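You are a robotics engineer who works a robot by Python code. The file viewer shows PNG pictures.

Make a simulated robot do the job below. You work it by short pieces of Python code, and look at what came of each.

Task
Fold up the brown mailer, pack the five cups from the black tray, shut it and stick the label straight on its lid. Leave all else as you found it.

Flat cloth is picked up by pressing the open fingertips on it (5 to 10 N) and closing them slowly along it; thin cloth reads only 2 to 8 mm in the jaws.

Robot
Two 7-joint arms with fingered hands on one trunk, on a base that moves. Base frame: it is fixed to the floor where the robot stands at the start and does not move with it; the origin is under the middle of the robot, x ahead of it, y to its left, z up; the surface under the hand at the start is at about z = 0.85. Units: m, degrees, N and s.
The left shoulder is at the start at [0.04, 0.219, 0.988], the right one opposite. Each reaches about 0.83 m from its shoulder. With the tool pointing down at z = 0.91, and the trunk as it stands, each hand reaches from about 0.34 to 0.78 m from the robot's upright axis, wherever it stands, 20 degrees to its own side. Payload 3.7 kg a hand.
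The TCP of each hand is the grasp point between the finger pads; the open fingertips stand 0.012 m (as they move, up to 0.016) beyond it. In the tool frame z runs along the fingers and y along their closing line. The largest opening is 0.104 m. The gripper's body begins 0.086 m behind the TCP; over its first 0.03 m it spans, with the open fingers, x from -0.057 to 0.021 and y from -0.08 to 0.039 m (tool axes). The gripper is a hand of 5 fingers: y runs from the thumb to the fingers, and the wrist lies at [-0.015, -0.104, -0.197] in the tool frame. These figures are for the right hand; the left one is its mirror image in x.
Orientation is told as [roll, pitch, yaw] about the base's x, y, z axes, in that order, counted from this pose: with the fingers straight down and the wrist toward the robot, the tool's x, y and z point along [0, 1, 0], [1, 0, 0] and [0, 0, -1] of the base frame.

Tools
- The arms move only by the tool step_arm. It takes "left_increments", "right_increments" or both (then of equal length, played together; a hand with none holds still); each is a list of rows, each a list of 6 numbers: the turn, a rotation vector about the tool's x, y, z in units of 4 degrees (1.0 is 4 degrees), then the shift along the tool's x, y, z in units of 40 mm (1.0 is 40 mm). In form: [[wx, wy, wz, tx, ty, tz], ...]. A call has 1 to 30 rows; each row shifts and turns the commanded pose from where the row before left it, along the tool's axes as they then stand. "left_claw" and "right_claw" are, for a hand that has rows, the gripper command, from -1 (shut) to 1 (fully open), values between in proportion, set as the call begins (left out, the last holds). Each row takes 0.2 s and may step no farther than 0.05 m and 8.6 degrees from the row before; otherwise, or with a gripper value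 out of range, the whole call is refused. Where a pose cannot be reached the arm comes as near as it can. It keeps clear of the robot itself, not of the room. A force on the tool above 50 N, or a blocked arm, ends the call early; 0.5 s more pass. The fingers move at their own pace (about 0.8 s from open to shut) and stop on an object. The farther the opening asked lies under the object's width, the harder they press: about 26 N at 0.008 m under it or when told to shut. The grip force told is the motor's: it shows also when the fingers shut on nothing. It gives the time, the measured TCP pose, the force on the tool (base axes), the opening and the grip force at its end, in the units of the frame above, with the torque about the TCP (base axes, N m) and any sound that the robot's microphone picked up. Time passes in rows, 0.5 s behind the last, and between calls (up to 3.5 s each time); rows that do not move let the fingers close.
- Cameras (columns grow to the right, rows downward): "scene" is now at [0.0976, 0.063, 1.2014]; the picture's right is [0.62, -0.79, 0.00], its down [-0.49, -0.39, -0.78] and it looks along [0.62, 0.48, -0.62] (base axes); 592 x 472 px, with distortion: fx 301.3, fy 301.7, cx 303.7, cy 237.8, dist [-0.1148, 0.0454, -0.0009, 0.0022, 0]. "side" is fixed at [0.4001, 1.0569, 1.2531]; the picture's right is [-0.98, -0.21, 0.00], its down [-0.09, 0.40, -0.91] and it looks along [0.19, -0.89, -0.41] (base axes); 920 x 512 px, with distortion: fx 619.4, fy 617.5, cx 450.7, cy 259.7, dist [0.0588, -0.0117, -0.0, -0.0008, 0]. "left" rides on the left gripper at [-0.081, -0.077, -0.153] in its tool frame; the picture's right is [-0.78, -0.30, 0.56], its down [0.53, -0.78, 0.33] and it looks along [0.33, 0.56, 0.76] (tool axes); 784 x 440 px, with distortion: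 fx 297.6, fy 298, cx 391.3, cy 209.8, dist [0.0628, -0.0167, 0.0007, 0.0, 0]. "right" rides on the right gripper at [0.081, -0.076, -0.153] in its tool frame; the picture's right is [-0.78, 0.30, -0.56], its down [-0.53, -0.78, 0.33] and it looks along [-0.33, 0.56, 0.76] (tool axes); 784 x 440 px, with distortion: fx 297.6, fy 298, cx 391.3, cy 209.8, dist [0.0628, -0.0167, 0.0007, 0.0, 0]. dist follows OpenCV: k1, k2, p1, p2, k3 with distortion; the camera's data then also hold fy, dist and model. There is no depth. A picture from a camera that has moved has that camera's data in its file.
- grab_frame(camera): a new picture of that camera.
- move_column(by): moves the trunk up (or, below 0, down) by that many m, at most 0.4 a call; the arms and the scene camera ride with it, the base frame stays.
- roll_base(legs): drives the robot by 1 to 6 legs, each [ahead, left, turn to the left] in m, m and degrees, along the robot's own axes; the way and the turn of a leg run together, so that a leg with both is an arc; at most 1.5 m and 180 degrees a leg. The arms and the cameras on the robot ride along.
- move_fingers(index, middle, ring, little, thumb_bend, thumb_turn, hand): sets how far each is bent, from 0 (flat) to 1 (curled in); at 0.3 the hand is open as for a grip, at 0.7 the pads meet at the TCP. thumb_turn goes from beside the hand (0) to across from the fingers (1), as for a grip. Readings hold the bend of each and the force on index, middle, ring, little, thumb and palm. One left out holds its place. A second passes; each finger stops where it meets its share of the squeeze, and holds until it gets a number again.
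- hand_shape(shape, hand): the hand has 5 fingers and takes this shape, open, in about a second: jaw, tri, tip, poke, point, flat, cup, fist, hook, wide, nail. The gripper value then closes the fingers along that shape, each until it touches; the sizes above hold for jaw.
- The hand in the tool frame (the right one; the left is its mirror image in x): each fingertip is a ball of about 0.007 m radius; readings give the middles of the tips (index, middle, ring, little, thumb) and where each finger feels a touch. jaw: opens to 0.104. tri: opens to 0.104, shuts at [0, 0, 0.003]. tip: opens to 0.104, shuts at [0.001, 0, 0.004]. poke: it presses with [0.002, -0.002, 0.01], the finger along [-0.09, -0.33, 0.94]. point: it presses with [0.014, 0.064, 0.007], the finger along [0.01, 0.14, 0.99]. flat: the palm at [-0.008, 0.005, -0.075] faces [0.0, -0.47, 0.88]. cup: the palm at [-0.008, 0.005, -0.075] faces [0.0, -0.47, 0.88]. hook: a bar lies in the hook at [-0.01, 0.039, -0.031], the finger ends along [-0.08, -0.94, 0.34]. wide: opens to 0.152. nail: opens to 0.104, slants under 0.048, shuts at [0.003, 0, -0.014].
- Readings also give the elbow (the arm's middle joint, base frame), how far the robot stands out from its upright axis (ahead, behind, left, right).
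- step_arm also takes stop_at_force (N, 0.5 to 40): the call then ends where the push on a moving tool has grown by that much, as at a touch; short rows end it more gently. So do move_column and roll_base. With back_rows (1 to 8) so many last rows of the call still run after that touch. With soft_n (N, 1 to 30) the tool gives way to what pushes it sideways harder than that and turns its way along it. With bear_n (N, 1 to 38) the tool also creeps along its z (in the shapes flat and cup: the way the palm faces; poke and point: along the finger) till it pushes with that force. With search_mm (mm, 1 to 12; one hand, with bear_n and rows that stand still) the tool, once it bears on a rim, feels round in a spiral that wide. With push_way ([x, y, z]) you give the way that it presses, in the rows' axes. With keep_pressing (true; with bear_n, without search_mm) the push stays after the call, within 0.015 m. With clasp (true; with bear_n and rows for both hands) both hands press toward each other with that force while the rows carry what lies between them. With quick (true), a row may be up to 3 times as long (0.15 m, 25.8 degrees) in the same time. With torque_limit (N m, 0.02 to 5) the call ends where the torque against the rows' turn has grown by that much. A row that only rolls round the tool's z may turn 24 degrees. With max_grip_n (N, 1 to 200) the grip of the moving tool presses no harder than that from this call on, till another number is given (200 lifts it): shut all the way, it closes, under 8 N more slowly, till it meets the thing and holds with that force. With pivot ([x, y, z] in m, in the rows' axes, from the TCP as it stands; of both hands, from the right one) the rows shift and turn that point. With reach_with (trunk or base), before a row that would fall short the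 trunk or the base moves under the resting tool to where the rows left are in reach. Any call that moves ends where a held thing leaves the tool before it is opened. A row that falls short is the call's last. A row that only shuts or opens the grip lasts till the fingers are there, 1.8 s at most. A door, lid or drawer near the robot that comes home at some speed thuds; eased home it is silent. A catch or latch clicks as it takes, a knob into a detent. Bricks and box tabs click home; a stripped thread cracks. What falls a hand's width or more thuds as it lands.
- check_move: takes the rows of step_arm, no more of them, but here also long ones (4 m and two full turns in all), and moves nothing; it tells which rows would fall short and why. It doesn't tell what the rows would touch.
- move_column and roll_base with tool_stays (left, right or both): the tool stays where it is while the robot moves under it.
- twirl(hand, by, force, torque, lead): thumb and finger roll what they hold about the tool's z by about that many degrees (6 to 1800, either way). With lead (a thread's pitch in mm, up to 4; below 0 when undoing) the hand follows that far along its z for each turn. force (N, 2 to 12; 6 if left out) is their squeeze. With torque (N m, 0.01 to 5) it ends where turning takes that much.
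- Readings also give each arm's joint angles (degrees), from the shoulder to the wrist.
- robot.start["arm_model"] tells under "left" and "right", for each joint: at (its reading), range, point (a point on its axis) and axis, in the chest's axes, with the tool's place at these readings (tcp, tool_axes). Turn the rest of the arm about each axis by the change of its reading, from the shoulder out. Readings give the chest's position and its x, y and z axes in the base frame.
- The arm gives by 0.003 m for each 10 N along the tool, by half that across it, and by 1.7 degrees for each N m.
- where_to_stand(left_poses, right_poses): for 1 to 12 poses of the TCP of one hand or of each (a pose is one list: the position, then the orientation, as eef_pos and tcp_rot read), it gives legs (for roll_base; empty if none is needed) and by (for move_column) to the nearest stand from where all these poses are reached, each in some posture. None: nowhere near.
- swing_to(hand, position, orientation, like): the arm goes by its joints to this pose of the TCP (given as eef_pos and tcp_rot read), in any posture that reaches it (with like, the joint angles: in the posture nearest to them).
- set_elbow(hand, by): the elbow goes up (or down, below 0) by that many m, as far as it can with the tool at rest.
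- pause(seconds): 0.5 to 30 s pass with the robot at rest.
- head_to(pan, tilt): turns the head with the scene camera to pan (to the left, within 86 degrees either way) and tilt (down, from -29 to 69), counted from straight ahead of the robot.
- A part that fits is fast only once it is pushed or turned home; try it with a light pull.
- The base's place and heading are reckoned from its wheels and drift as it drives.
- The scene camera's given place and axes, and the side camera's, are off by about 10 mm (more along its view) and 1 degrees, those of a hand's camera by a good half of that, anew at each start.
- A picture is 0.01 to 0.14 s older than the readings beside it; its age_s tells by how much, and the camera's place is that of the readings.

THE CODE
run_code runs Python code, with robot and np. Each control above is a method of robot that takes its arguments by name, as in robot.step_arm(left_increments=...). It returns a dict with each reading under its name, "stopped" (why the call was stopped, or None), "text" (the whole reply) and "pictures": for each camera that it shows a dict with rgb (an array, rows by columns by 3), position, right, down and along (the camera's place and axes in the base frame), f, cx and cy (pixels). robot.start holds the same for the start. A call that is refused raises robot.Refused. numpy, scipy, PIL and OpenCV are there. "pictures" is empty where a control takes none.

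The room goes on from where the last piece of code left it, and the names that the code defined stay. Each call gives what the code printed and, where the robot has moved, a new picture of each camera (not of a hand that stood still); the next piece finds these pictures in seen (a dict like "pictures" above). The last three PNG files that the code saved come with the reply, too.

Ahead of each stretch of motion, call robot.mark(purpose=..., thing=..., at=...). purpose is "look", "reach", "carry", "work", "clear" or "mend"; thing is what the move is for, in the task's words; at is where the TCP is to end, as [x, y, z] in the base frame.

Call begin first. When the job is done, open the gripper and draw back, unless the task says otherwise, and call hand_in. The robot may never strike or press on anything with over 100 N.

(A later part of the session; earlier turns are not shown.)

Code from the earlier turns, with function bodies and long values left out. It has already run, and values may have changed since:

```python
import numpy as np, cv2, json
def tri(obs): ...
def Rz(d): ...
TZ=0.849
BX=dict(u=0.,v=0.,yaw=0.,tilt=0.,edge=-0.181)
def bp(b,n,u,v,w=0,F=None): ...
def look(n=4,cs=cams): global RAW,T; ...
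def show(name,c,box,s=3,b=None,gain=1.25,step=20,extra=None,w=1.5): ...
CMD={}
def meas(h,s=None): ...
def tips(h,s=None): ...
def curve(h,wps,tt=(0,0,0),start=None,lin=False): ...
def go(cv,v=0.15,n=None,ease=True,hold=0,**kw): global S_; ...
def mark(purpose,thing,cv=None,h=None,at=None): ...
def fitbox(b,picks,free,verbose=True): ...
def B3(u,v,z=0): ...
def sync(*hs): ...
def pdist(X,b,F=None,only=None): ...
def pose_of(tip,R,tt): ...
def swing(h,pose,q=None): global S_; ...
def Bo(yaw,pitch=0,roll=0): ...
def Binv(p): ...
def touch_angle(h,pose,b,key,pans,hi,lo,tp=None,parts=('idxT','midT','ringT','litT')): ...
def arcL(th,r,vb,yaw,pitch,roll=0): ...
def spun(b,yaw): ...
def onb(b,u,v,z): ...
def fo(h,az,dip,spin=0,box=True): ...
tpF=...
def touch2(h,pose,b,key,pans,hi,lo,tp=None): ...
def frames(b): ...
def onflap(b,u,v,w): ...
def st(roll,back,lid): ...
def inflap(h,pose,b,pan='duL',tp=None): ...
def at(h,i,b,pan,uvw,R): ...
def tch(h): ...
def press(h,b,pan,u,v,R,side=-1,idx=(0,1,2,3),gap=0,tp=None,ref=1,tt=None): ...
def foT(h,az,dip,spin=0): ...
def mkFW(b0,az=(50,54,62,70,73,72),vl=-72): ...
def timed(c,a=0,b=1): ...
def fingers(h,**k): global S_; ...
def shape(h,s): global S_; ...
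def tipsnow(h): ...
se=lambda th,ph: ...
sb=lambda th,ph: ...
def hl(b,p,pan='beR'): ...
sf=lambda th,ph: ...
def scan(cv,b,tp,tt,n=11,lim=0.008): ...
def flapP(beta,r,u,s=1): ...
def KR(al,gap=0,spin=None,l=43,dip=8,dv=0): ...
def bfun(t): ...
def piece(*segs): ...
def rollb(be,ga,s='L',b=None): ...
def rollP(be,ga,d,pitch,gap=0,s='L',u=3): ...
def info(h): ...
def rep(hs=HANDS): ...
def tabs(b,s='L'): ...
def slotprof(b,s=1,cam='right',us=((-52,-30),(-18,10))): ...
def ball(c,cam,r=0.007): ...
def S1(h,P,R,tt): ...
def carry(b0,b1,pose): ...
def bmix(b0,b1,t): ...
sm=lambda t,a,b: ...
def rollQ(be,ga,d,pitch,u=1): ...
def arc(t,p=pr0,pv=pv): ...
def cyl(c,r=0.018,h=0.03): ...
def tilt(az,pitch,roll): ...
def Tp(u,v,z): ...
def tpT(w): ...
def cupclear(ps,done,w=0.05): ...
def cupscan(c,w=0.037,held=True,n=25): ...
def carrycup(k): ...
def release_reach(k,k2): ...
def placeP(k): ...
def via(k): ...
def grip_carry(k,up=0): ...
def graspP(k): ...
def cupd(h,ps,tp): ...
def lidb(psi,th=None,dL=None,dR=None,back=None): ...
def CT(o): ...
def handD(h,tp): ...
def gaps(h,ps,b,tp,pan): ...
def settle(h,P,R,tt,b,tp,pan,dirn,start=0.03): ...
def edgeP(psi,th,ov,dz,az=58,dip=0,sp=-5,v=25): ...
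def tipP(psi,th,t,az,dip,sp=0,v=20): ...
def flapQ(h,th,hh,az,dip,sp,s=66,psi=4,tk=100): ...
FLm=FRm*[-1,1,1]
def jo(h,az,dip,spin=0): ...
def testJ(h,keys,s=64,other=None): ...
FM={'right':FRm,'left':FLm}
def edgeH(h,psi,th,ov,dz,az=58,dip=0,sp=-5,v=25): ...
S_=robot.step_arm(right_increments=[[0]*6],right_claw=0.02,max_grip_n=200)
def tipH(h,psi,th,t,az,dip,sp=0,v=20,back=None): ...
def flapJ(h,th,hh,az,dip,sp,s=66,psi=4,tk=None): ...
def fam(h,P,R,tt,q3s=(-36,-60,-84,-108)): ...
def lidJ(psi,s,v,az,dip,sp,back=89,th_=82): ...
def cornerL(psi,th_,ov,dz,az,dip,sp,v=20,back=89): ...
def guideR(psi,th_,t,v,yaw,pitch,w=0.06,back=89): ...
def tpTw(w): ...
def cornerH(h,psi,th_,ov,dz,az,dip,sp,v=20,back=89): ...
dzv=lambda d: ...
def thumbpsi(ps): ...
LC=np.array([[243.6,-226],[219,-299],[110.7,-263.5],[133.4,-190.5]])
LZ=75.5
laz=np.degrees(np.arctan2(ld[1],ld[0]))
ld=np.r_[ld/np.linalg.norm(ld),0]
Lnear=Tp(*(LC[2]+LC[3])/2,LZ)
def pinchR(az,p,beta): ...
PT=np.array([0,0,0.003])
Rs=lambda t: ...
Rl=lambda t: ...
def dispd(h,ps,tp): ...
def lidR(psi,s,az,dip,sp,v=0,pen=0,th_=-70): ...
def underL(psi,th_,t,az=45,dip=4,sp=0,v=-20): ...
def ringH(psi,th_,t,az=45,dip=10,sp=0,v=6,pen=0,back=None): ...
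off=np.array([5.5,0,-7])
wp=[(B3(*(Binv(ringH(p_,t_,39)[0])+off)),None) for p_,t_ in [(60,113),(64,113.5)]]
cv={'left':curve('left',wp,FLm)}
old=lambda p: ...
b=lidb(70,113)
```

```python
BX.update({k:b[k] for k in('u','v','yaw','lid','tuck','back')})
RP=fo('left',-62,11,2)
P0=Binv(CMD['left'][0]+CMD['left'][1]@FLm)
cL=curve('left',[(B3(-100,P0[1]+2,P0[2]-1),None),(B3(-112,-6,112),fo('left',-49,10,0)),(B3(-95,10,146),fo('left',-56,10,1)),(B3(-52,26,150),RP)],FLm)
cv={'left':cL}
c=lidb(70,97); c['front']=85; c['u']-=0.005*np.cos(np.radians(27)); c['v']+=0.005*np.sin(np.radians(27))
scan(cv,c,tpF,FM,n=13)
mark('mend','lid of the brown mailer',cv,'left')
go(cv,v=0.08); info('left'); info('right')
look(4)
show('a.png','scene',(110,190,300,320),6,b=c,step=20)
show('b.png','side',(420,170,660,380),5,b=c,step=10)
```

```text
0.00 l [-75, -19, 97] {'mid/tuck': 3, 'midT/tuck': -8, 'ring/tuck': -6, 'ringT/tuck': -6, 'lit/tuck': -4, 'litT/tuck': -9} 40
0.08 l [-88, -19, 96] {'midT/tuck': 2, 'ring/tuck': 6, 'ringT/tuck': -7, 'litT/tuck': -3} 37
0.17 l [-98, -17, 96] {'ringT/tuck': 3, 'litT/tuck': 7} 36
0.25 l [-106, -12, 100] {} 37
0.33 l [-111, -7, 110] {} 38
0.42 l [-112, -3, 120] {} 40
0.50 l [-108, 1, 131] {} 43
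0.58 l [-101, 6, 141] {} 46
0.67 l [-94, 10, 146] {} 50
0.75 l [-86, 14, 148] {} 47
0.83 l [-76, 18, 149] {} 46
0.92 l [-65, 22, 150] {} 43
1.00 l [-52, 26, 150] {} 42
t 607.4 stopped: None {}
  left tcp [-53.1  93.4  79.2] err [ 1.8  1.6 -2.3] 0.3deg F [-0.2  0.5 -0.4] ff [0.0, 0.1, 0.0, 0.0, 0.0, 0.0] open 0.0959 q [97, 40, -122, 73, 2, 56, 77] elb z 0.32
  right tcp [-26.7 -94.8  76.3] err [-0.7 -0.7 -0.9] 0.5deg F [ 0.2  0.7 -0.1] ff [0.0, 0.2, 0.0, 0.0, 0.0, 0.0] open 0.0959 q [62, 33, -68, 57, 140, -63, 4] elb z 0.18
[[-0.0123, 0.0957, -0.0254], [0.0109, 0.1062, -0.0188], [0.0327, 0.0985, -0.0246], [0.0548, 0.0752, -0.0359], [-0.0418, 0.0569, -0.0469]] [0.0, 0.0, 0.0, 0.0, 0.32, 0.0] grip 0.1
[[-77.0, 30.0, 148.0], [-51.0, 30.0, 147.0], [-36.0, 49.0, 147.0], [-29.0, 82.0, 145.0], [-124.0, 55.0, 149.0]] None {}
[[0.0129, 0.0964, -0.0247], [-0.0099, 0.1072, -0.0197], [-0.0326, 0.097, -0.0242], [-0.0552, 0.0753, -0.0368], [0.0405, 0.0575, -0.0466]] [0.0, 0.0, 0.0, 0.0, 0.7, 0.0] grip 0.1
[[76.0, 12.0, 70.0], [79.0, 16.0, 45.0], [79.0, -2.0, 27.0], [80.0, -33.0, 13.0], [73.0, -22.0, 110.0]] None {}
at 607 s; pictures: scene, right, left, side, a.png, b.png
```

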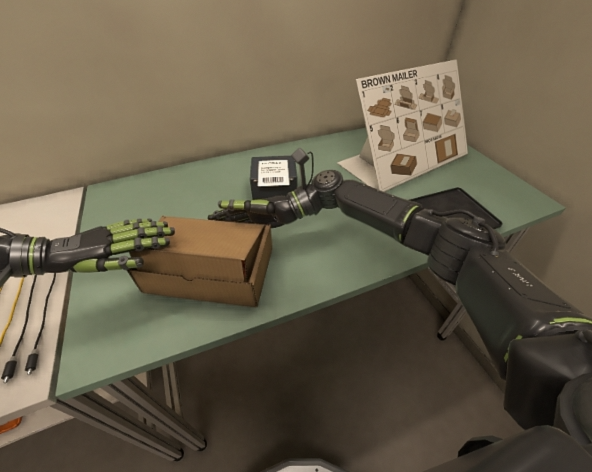

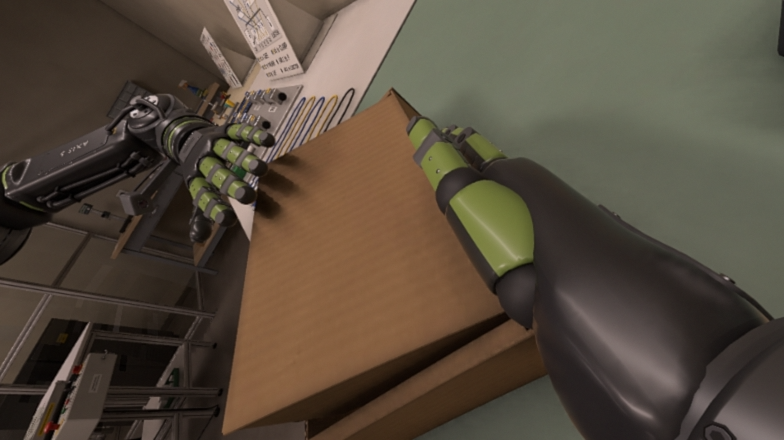

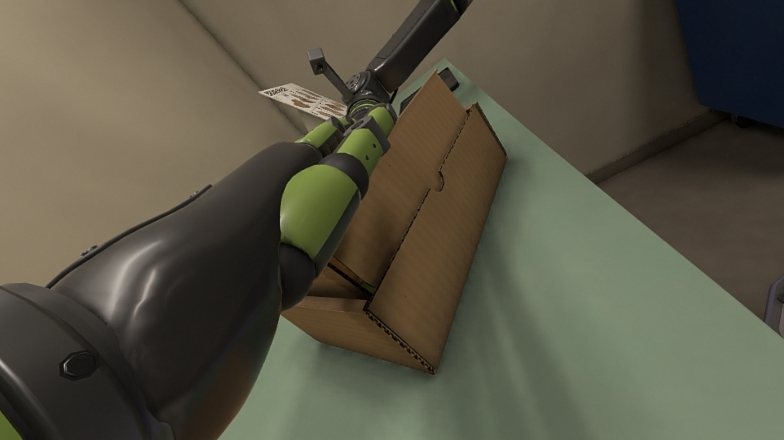

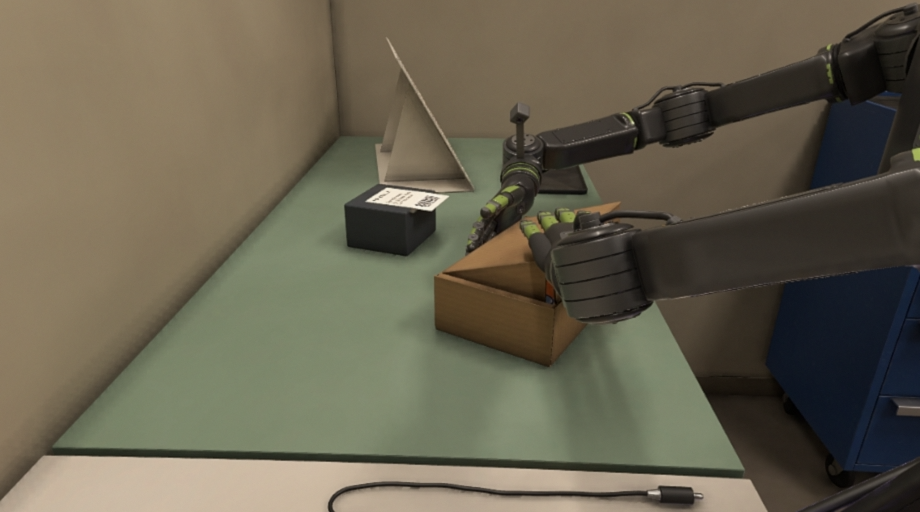

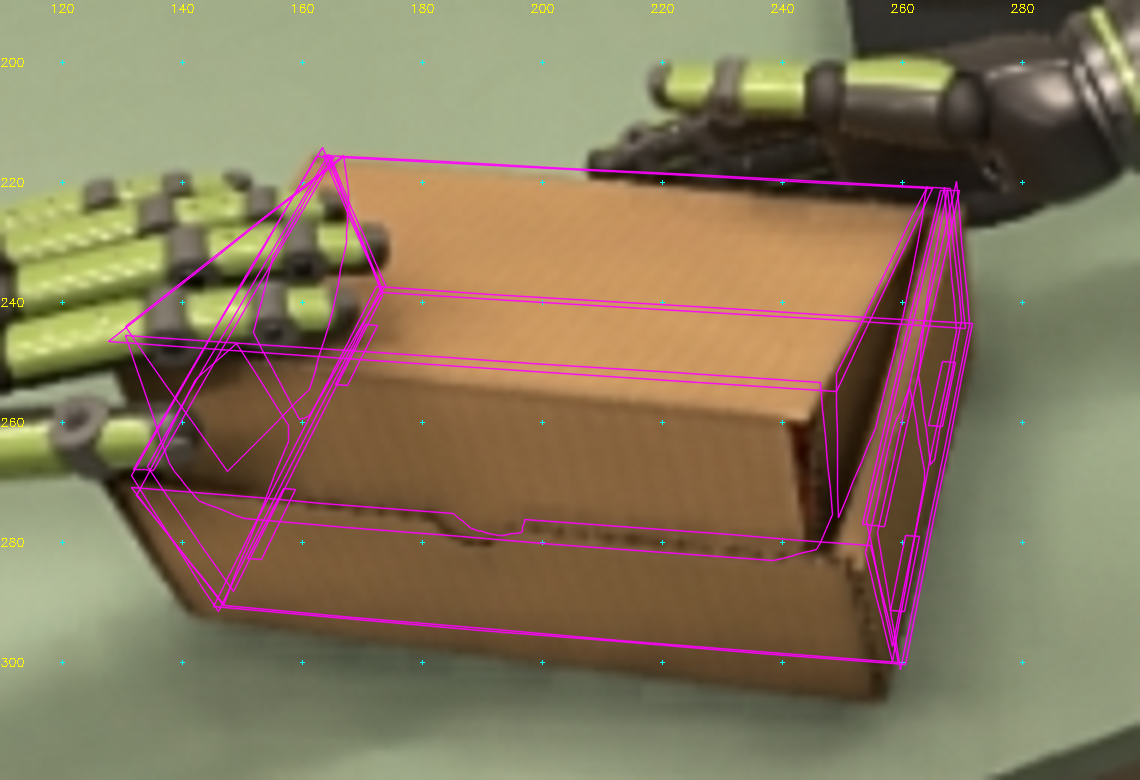

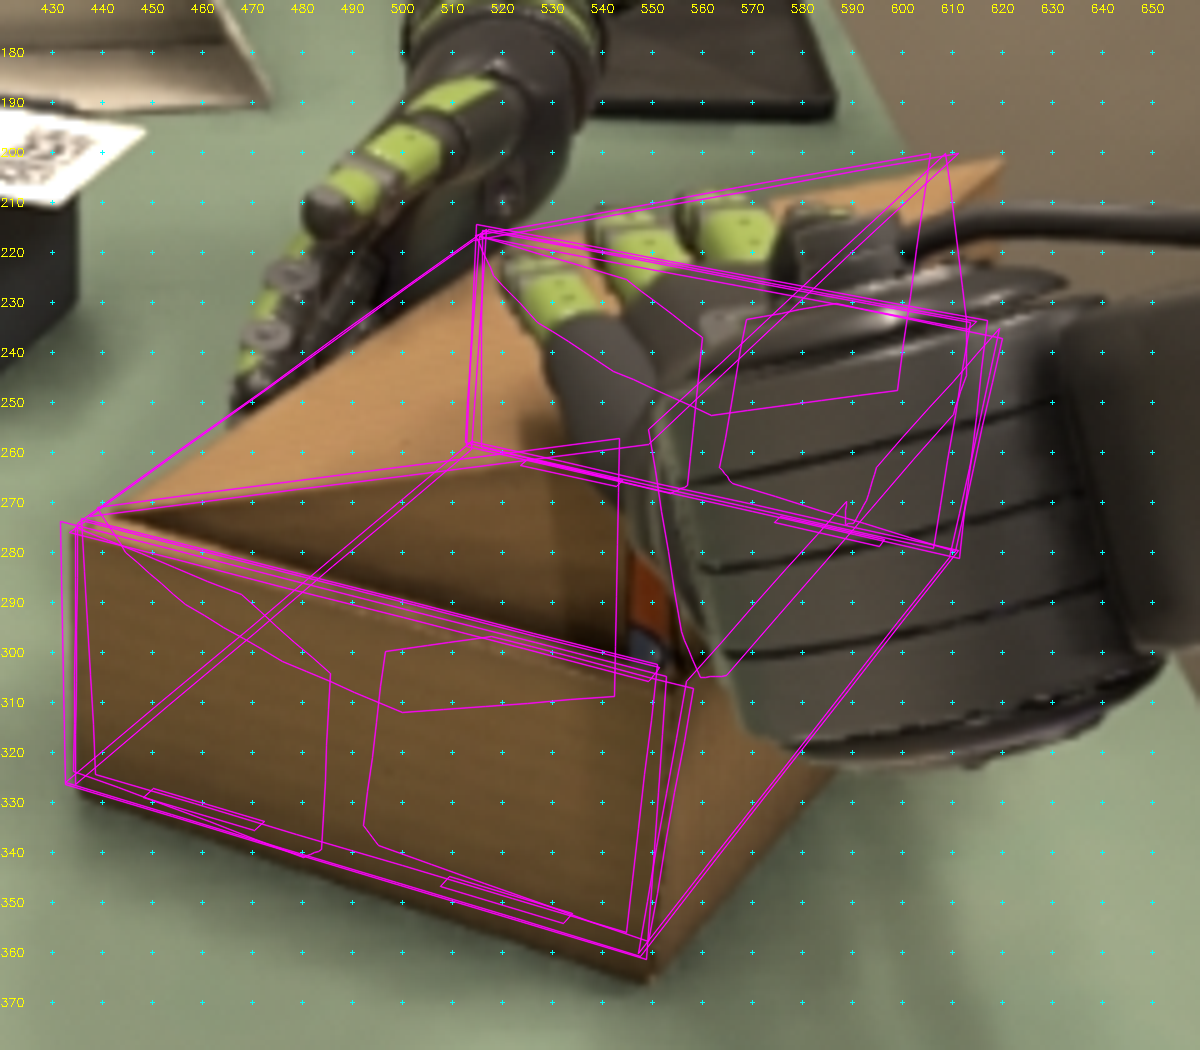

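```python
b=dict(c)
fitbox(b,[('side','outL',-78,120.7,-1.5,(549,366)),('side','outL',78,120.7,-1.5,(435.5,328.5)),('side','outL',78,194.7,-1.5,(433.5,275.5)),('side','outL',-78,194.7,-1.5,(552.5,308.5)),
('side','lid',302,-111,-1.5,(620.5,201.5)),('scene','outR',-78,-120.7,-1.5,(257.5,306)),('scene','outL',-78,120.7,-1.5,(141.5,292)),('scene','lid',302,-111,-1.5,(244.5,260)),('scene','back',151,118,-1.5,(161.5,215))],['u','v','yaw','lid','back'])
BX.update({k:b[k] for k in('u','v','yaw','lid','tuck','back','front')}); sync('left','right')
RP=fo('left',-62,11,2); print(np.round(Binv(CMD['left'][0]+CMD['left'][1]@FLm)))
cL=curve('left',[(B3(-38,27,124),None),(B3(-43,28,98),None),(B3(-44,28,76),RP)],FLm); cv={'left':cL}
scan(cv,lambda t:lidb(np.interp(t,[0,0.3,0.9,1],[70,71,89,90]),92),tpF,FM,n=6,lim=0.003)
mark('mend','lid of the brown mailer',cv,'left')
go(cv,v=0.055,hold=2); info('left'); info('right')
look(4); c=lidb(90,88)
show('a.png','scene',(110,190,300,320),6,b=c,step=20)
show('b.png','left',(300,60,560,400),3.2,b=None,step=20)
show('c.png','right',(160,60,600,440),2.6,b=None,step=50)
```

```text
{'u': -0.0157, 'v': -0.0312, 'yaw': -28.8368, 'lid': 67.0698, 'back': 93.32} [ 0.1 -0.1 -1.5 -0.4 -0.5 -0.2  0.8  0.2 -0.2  0.1 -0.1  0.3 -0.   0.6
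 -0.3  0.   1.3  1.4]
[-39.  25. 148.]
0.00 l [-39, 25, 148] {} 42
0.20 l [-38, 26, 133] {'idxT/lid': 0, 'idxT/tuck': 0} 42
0.40 l [-39, 27, 119] {'idx/lid': 2, 'idxT/lid': -5, 'idx/tuck': 2, 'idxT/tuck': -2} 42
0.60 l [-42, 28, 105] {'idxT/lid': -5, 'midT/lid': 1, 'ringT/lid': 1, 'litT/lid': 3, 'idxT/tuck': -1} 42
0.80 l [-44, 28, 91] {'idxT/lid': -4, 'midT/lid': -1, 'ringT/lid': -3, 'litT/lid': -1, 'idxT/tuck': 0} 41
1.00 l [-44, 28, 76] {'idxT/front': 2, 'idx/lid': 0, 'idxT/lid': -9, 'mid/lid': 2, 'midT/lid': -7, 'ring/lid': -1, 'ringT/lid': -8, 'lit/lid': 1, 'litT/lid': -9, 'idx/tuck': 1, 'idxT/tuck': -2} 40
t 609.7 stopped: None {}
  left tcp [-52.3  98.7  10.2] err [ 0.5 -0.7  2.7] 0.8deg F [-1.3  0.3  6.3] ff [3.2, 0.1, 0.2, 3.4, 0.0, 0.0] open 0.0001 q [86, 36, -120, 63, 1, 60, 69] elb z 0.28
  right tcp [-26.7 -95.   76.2] err [-0.  -0.2 -0.1] 0.2deg F [-0.1 -1.1  0. ] ff [0.0, 0.0, 0.0, 0.0, 0.0, 0.0] open 0.0959 q [62, 33, -68, 56, 141, -63, 4] elb z 0.18
[[-0.0115, 0.0958, -0.0239], [0.0109, 0.1062, -0.0188], [0.0327, 0.098, -0.0249], [0.0532, 0.0766, -0.0359], [-0.0418, 0.0569, -0.0469]] [0.0, 0.0, 0.0, 0.0, 0.32, 0.0] grip 0.1
[[-70.0, 28.0, 78.0], [-44.0, 29.0, 79.0], [-30.0, 48.0, 79.0], [-23.0, 79.0, 78.0], [-118.0, 54.0, 80.0]] [[-0.0111, 0.0798, -0.028], None, None, [0.055, 0.0736, -0.0324], None] {}
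[[0.0129, 0.0964, -0.0247], [-0.0099, 0.1072, -0.0197], [-0.0326, 0.097, -0.0242], [-0.0552, 0.0753, -0.0368], [0.0405, 0.0575, -0.0466]] [0.0, 0.0, 0.0, 0.0, 0.7, 0.0] grip 0.0
[[89.0, 12.0, 70.0], [92.0, 16.0, 45.0], [92.0, -1.0, 27.0], [94.0, -32.0, 13.0], [87.0, -21.0, 110.0]] None {}
at 610 s; pictures: scene, left, side, a.png, b.png, c.png
```

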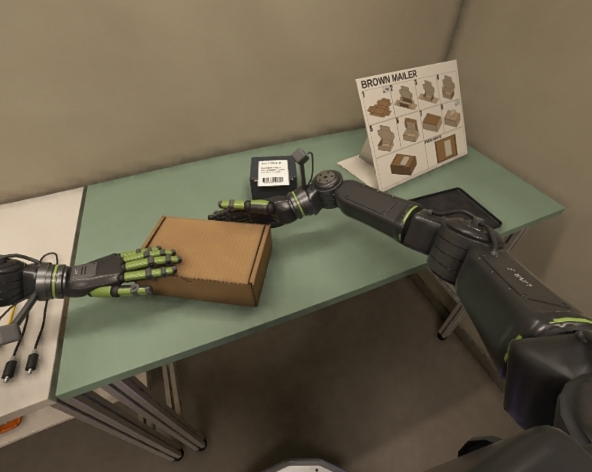

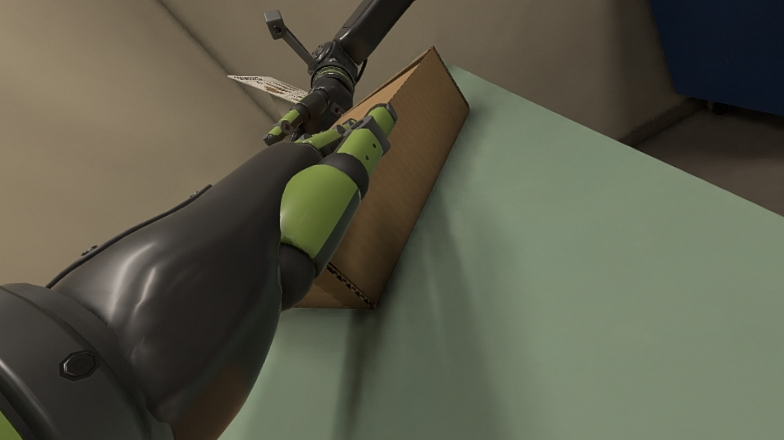

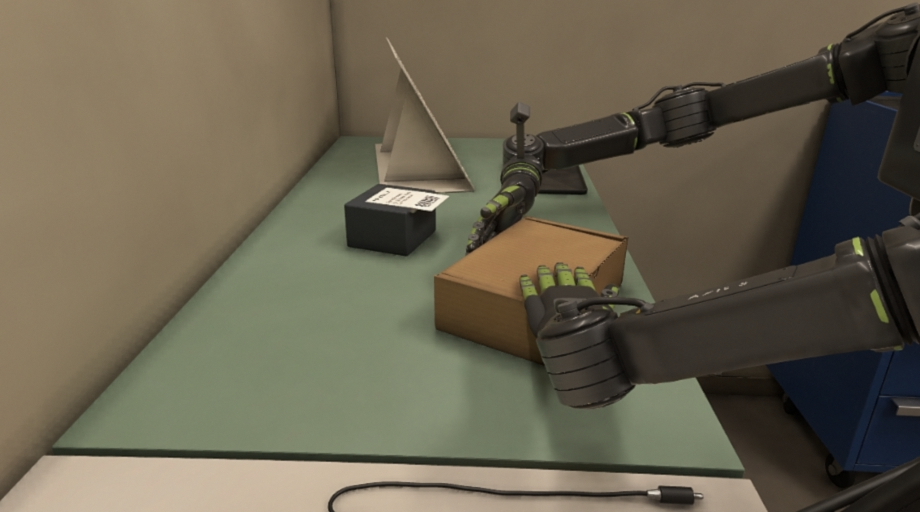

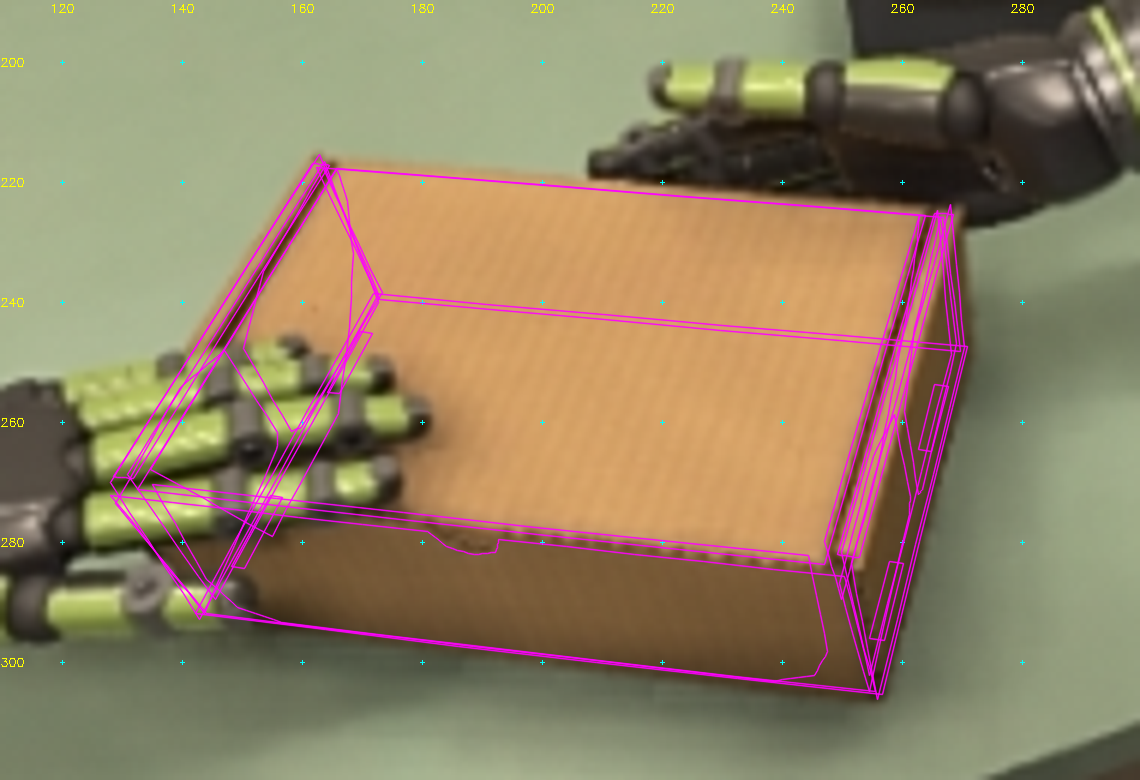

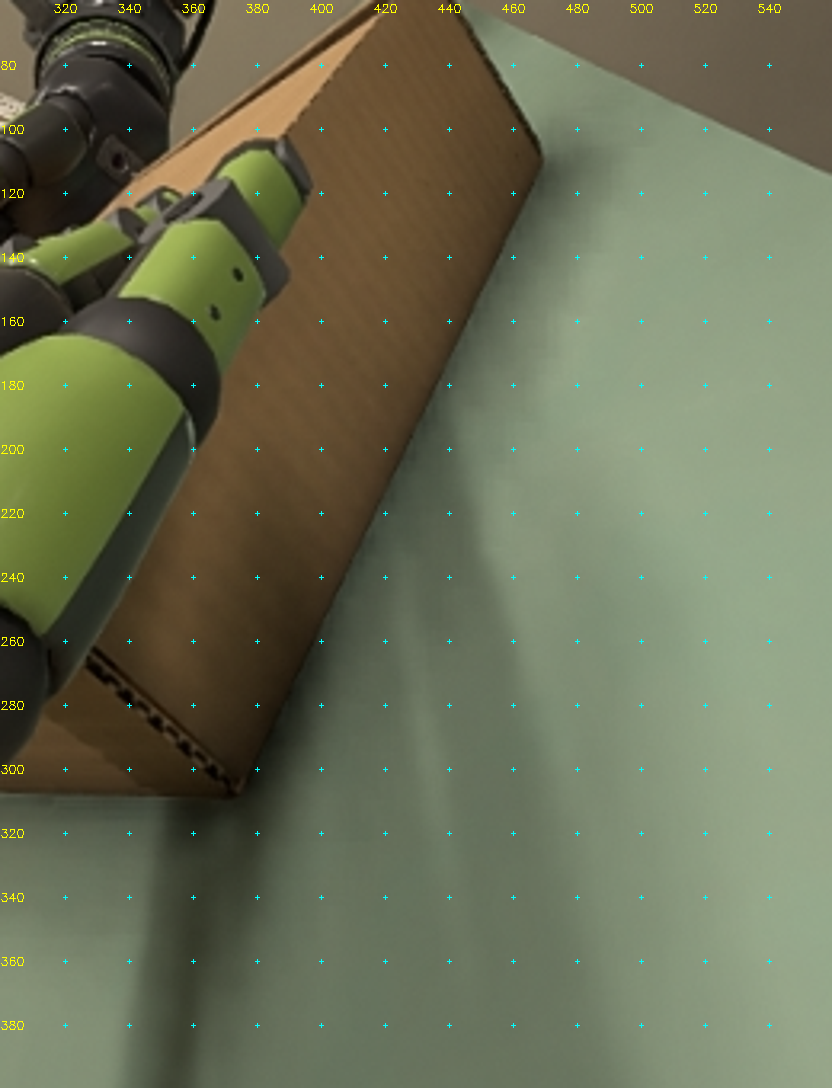

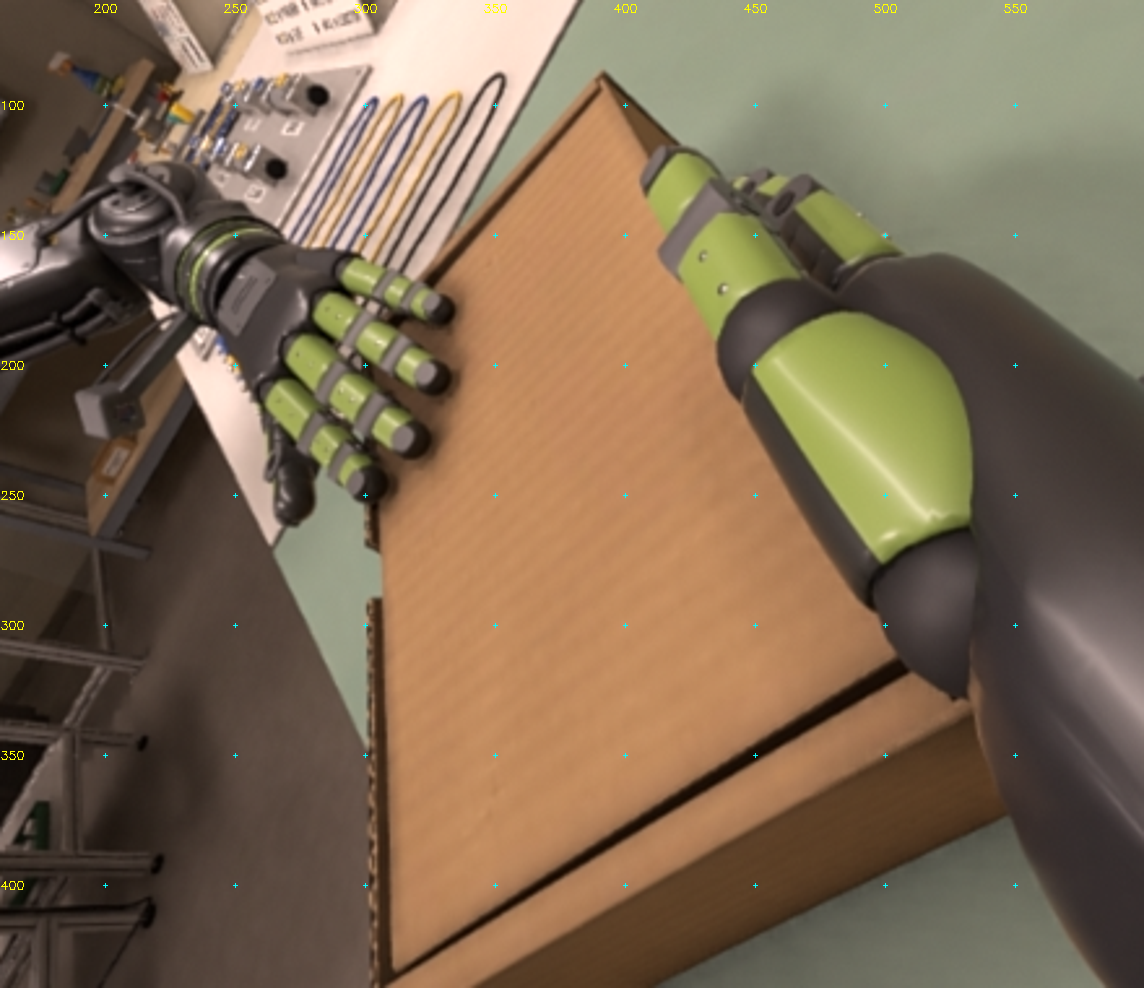

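```python
cL=curve('left',[(B3(-42,30,95),None),(B3(-25,58,122),None)],FLm); cv={'left':cL}
mark('clear','lid of the brown mailer',cv,'left')
go(cv,v=0.06,hold=2); info('left'); info('right')
look(6); c=lidb(90,88)
show('a.png','scene',(110,190,300,320),6,b=None,step=20)
show('b.png','left',(300,40,560,400),3.2,b=None,step=20)
show('c.png','right',(160,60,600,440),2.6,b=None,step=50)
```

```text
t 611.6 stopped: None {}
  left tcp [-22.4 114.5  56.8] err [-0.7 -2.1  3.3] 0.3deg F [-0.4 -0.4  0.3] ff [0.0, 0.1, 0.0, 0.0, 0.0, 0.0] open 0.0001 q [92, 34, -122, 56, 3, 67, 74] elb z 0.30
  right tcp [-26.4 -95.2  76.5] err [ 0.3 -0.5  0.2] 0.1deg F [-0.3 -0.8 -0.3] ff [0.1, 0.1, 0.2, 0.0, 0.0, 0.0] open 0.0959 q [62, 33, -68, 57, 140, -63, 5] elb z 0.18
[[-0.0114, 0.0958, -0.0238], [0.0109, 0.1062, -0.0188], [0.0335, 0.0972, -0.0243], [0.0546, 0.0757, -0.0366], [-0.0418, 0.0569, -0.0469]] [0.0, 0.0, 0.0, 0.01, 0.32, 0.0] grip 0.1
[[-50.0, 56.0, 124.0], [-25.0, 57.0, 124.0], [-10.0, 76.0, 124.0], [-3.0, 108.0, 124.0], [-98.0, 82.0, 127.0]] None {}
[[0.0129, 0.0964, -0.0247], [-0.0099, 0.1072, -0.0197], [-0.0326, 0.097, -0.0242], [-0.0552, 0.0753, -0.0368], [0.0405, 0.0575, -0.0466]] [0.0, 0.0, 0.0, 0.0, 0.7, 0.0] grip 0.0
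[[90.0, 12.0, 70.0], [92.0, 16.0, 45.0], [93.0, -1.0, 27.0], [94.0, -32.0, 14.0], [88.0, -21.0, 111.0]] None {}
at 612 s; pictures: scene, left, side, a.png, b.png, c.png
```

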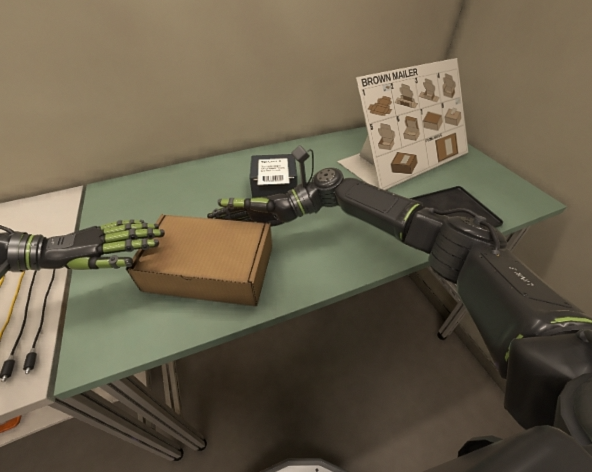

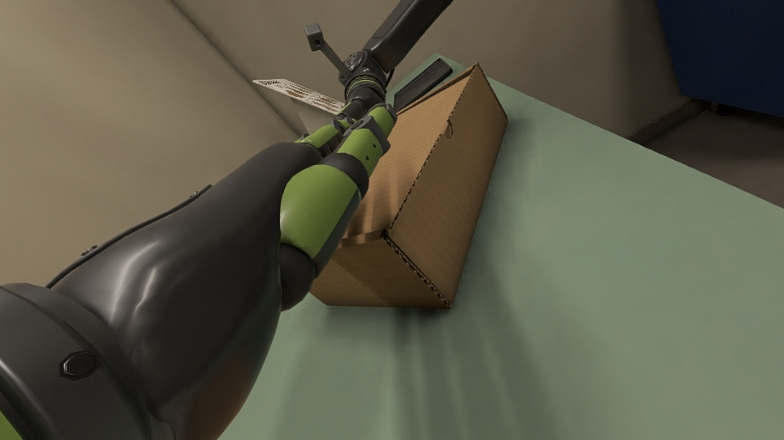

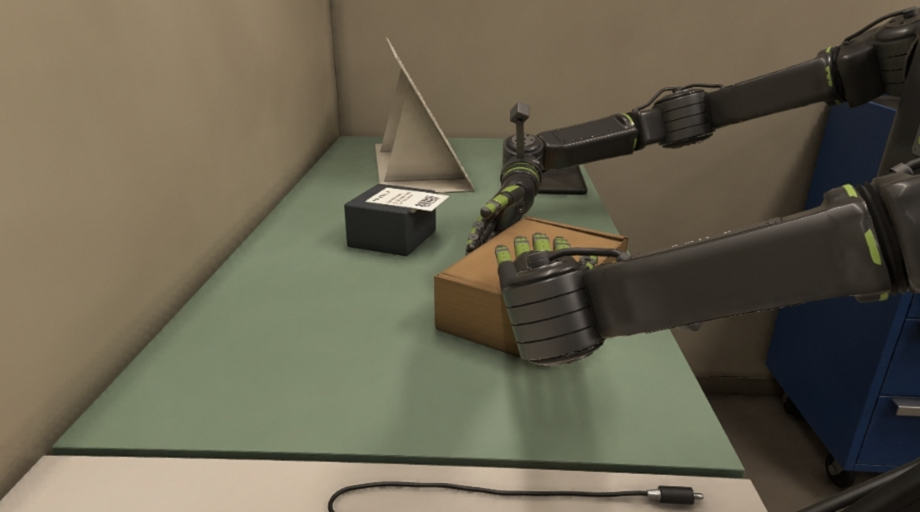

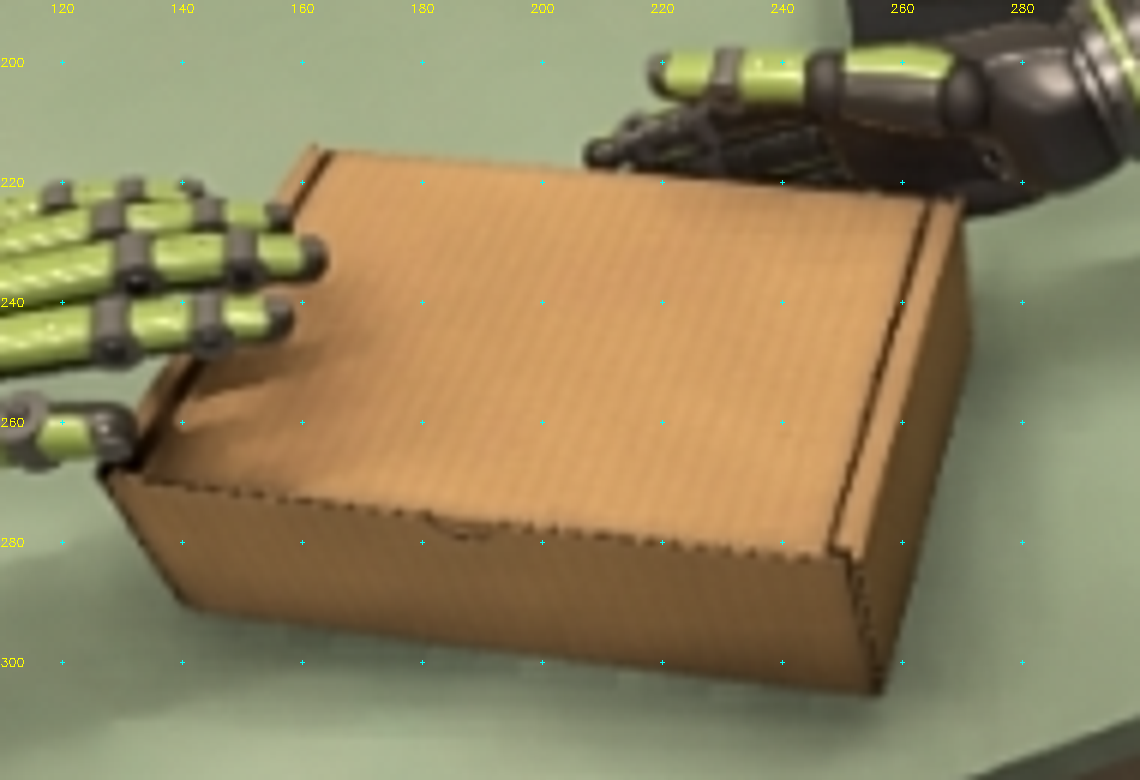

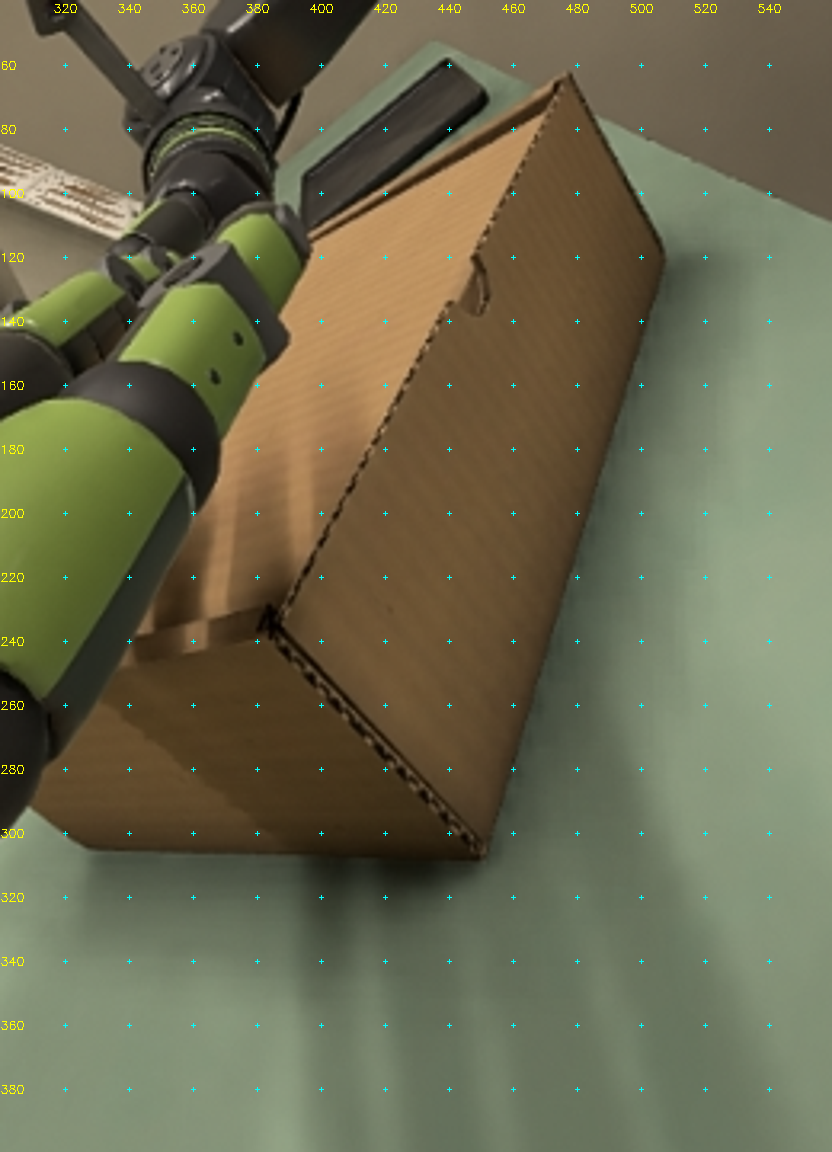

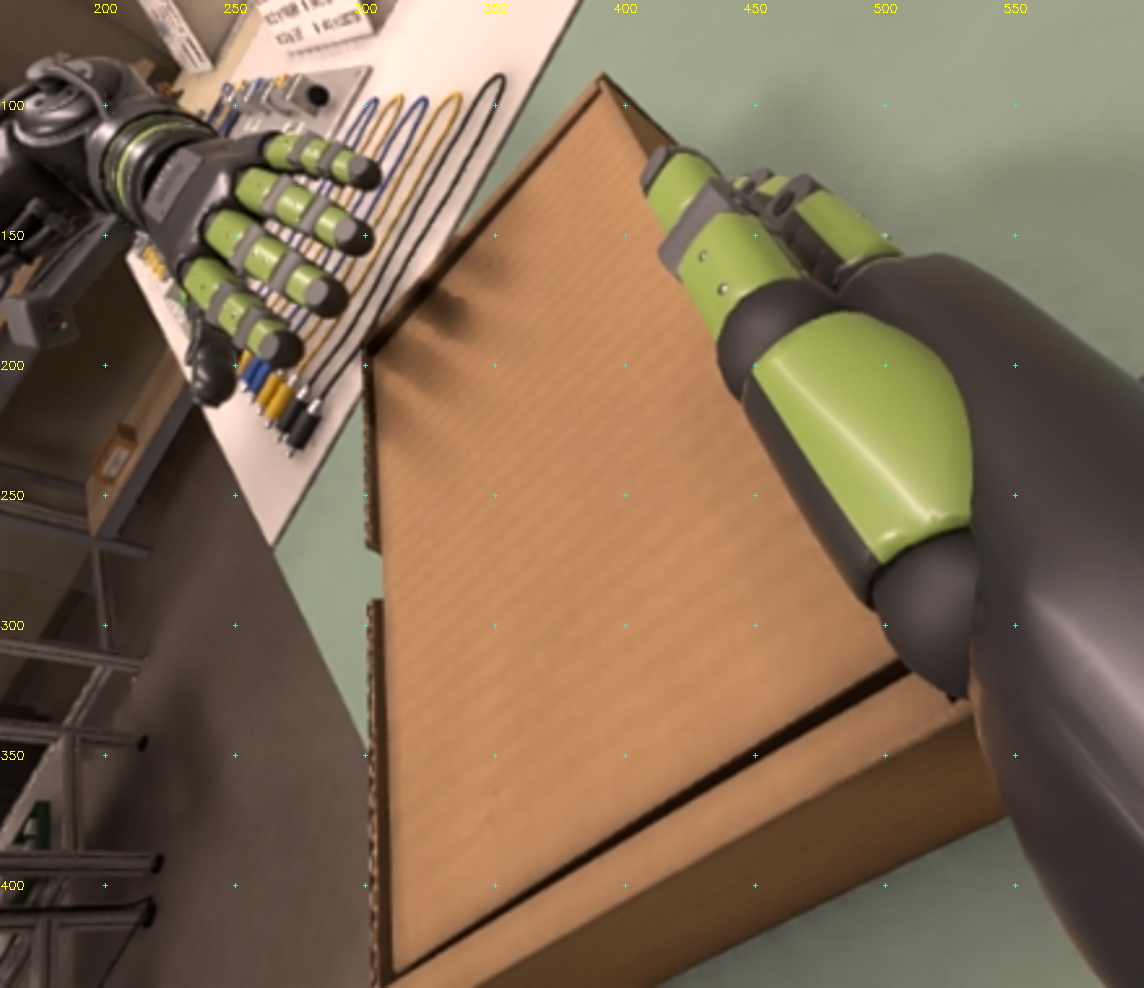

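```python
look(12,cs=['scene','side','right'])
show('a.png','scene',(365,120,475,195),11,step=20,gain=1.0)
show('b.png','scene',(240,145,310,210),14,step=10,gain=0.9)
show('c.png','side',(335,170,460,265),9,step=10,gain=0.95)
print(LC,LZ,ld,laz,Lnear,PT)
```

```text
[[ 243.6 -226. ]
 [ 219.  -299. ]
 [ 110.7 -263.5]
 [ 133.4 -190.5]] 75.5 [ 0.95105006 -0.30903686  0.        ] -18.001196906572495 [ 0.12205 -0.227    0.9245 ] [0.    0.    0.003]
at 612 s; pictures: a.png, b.png, c.png
```

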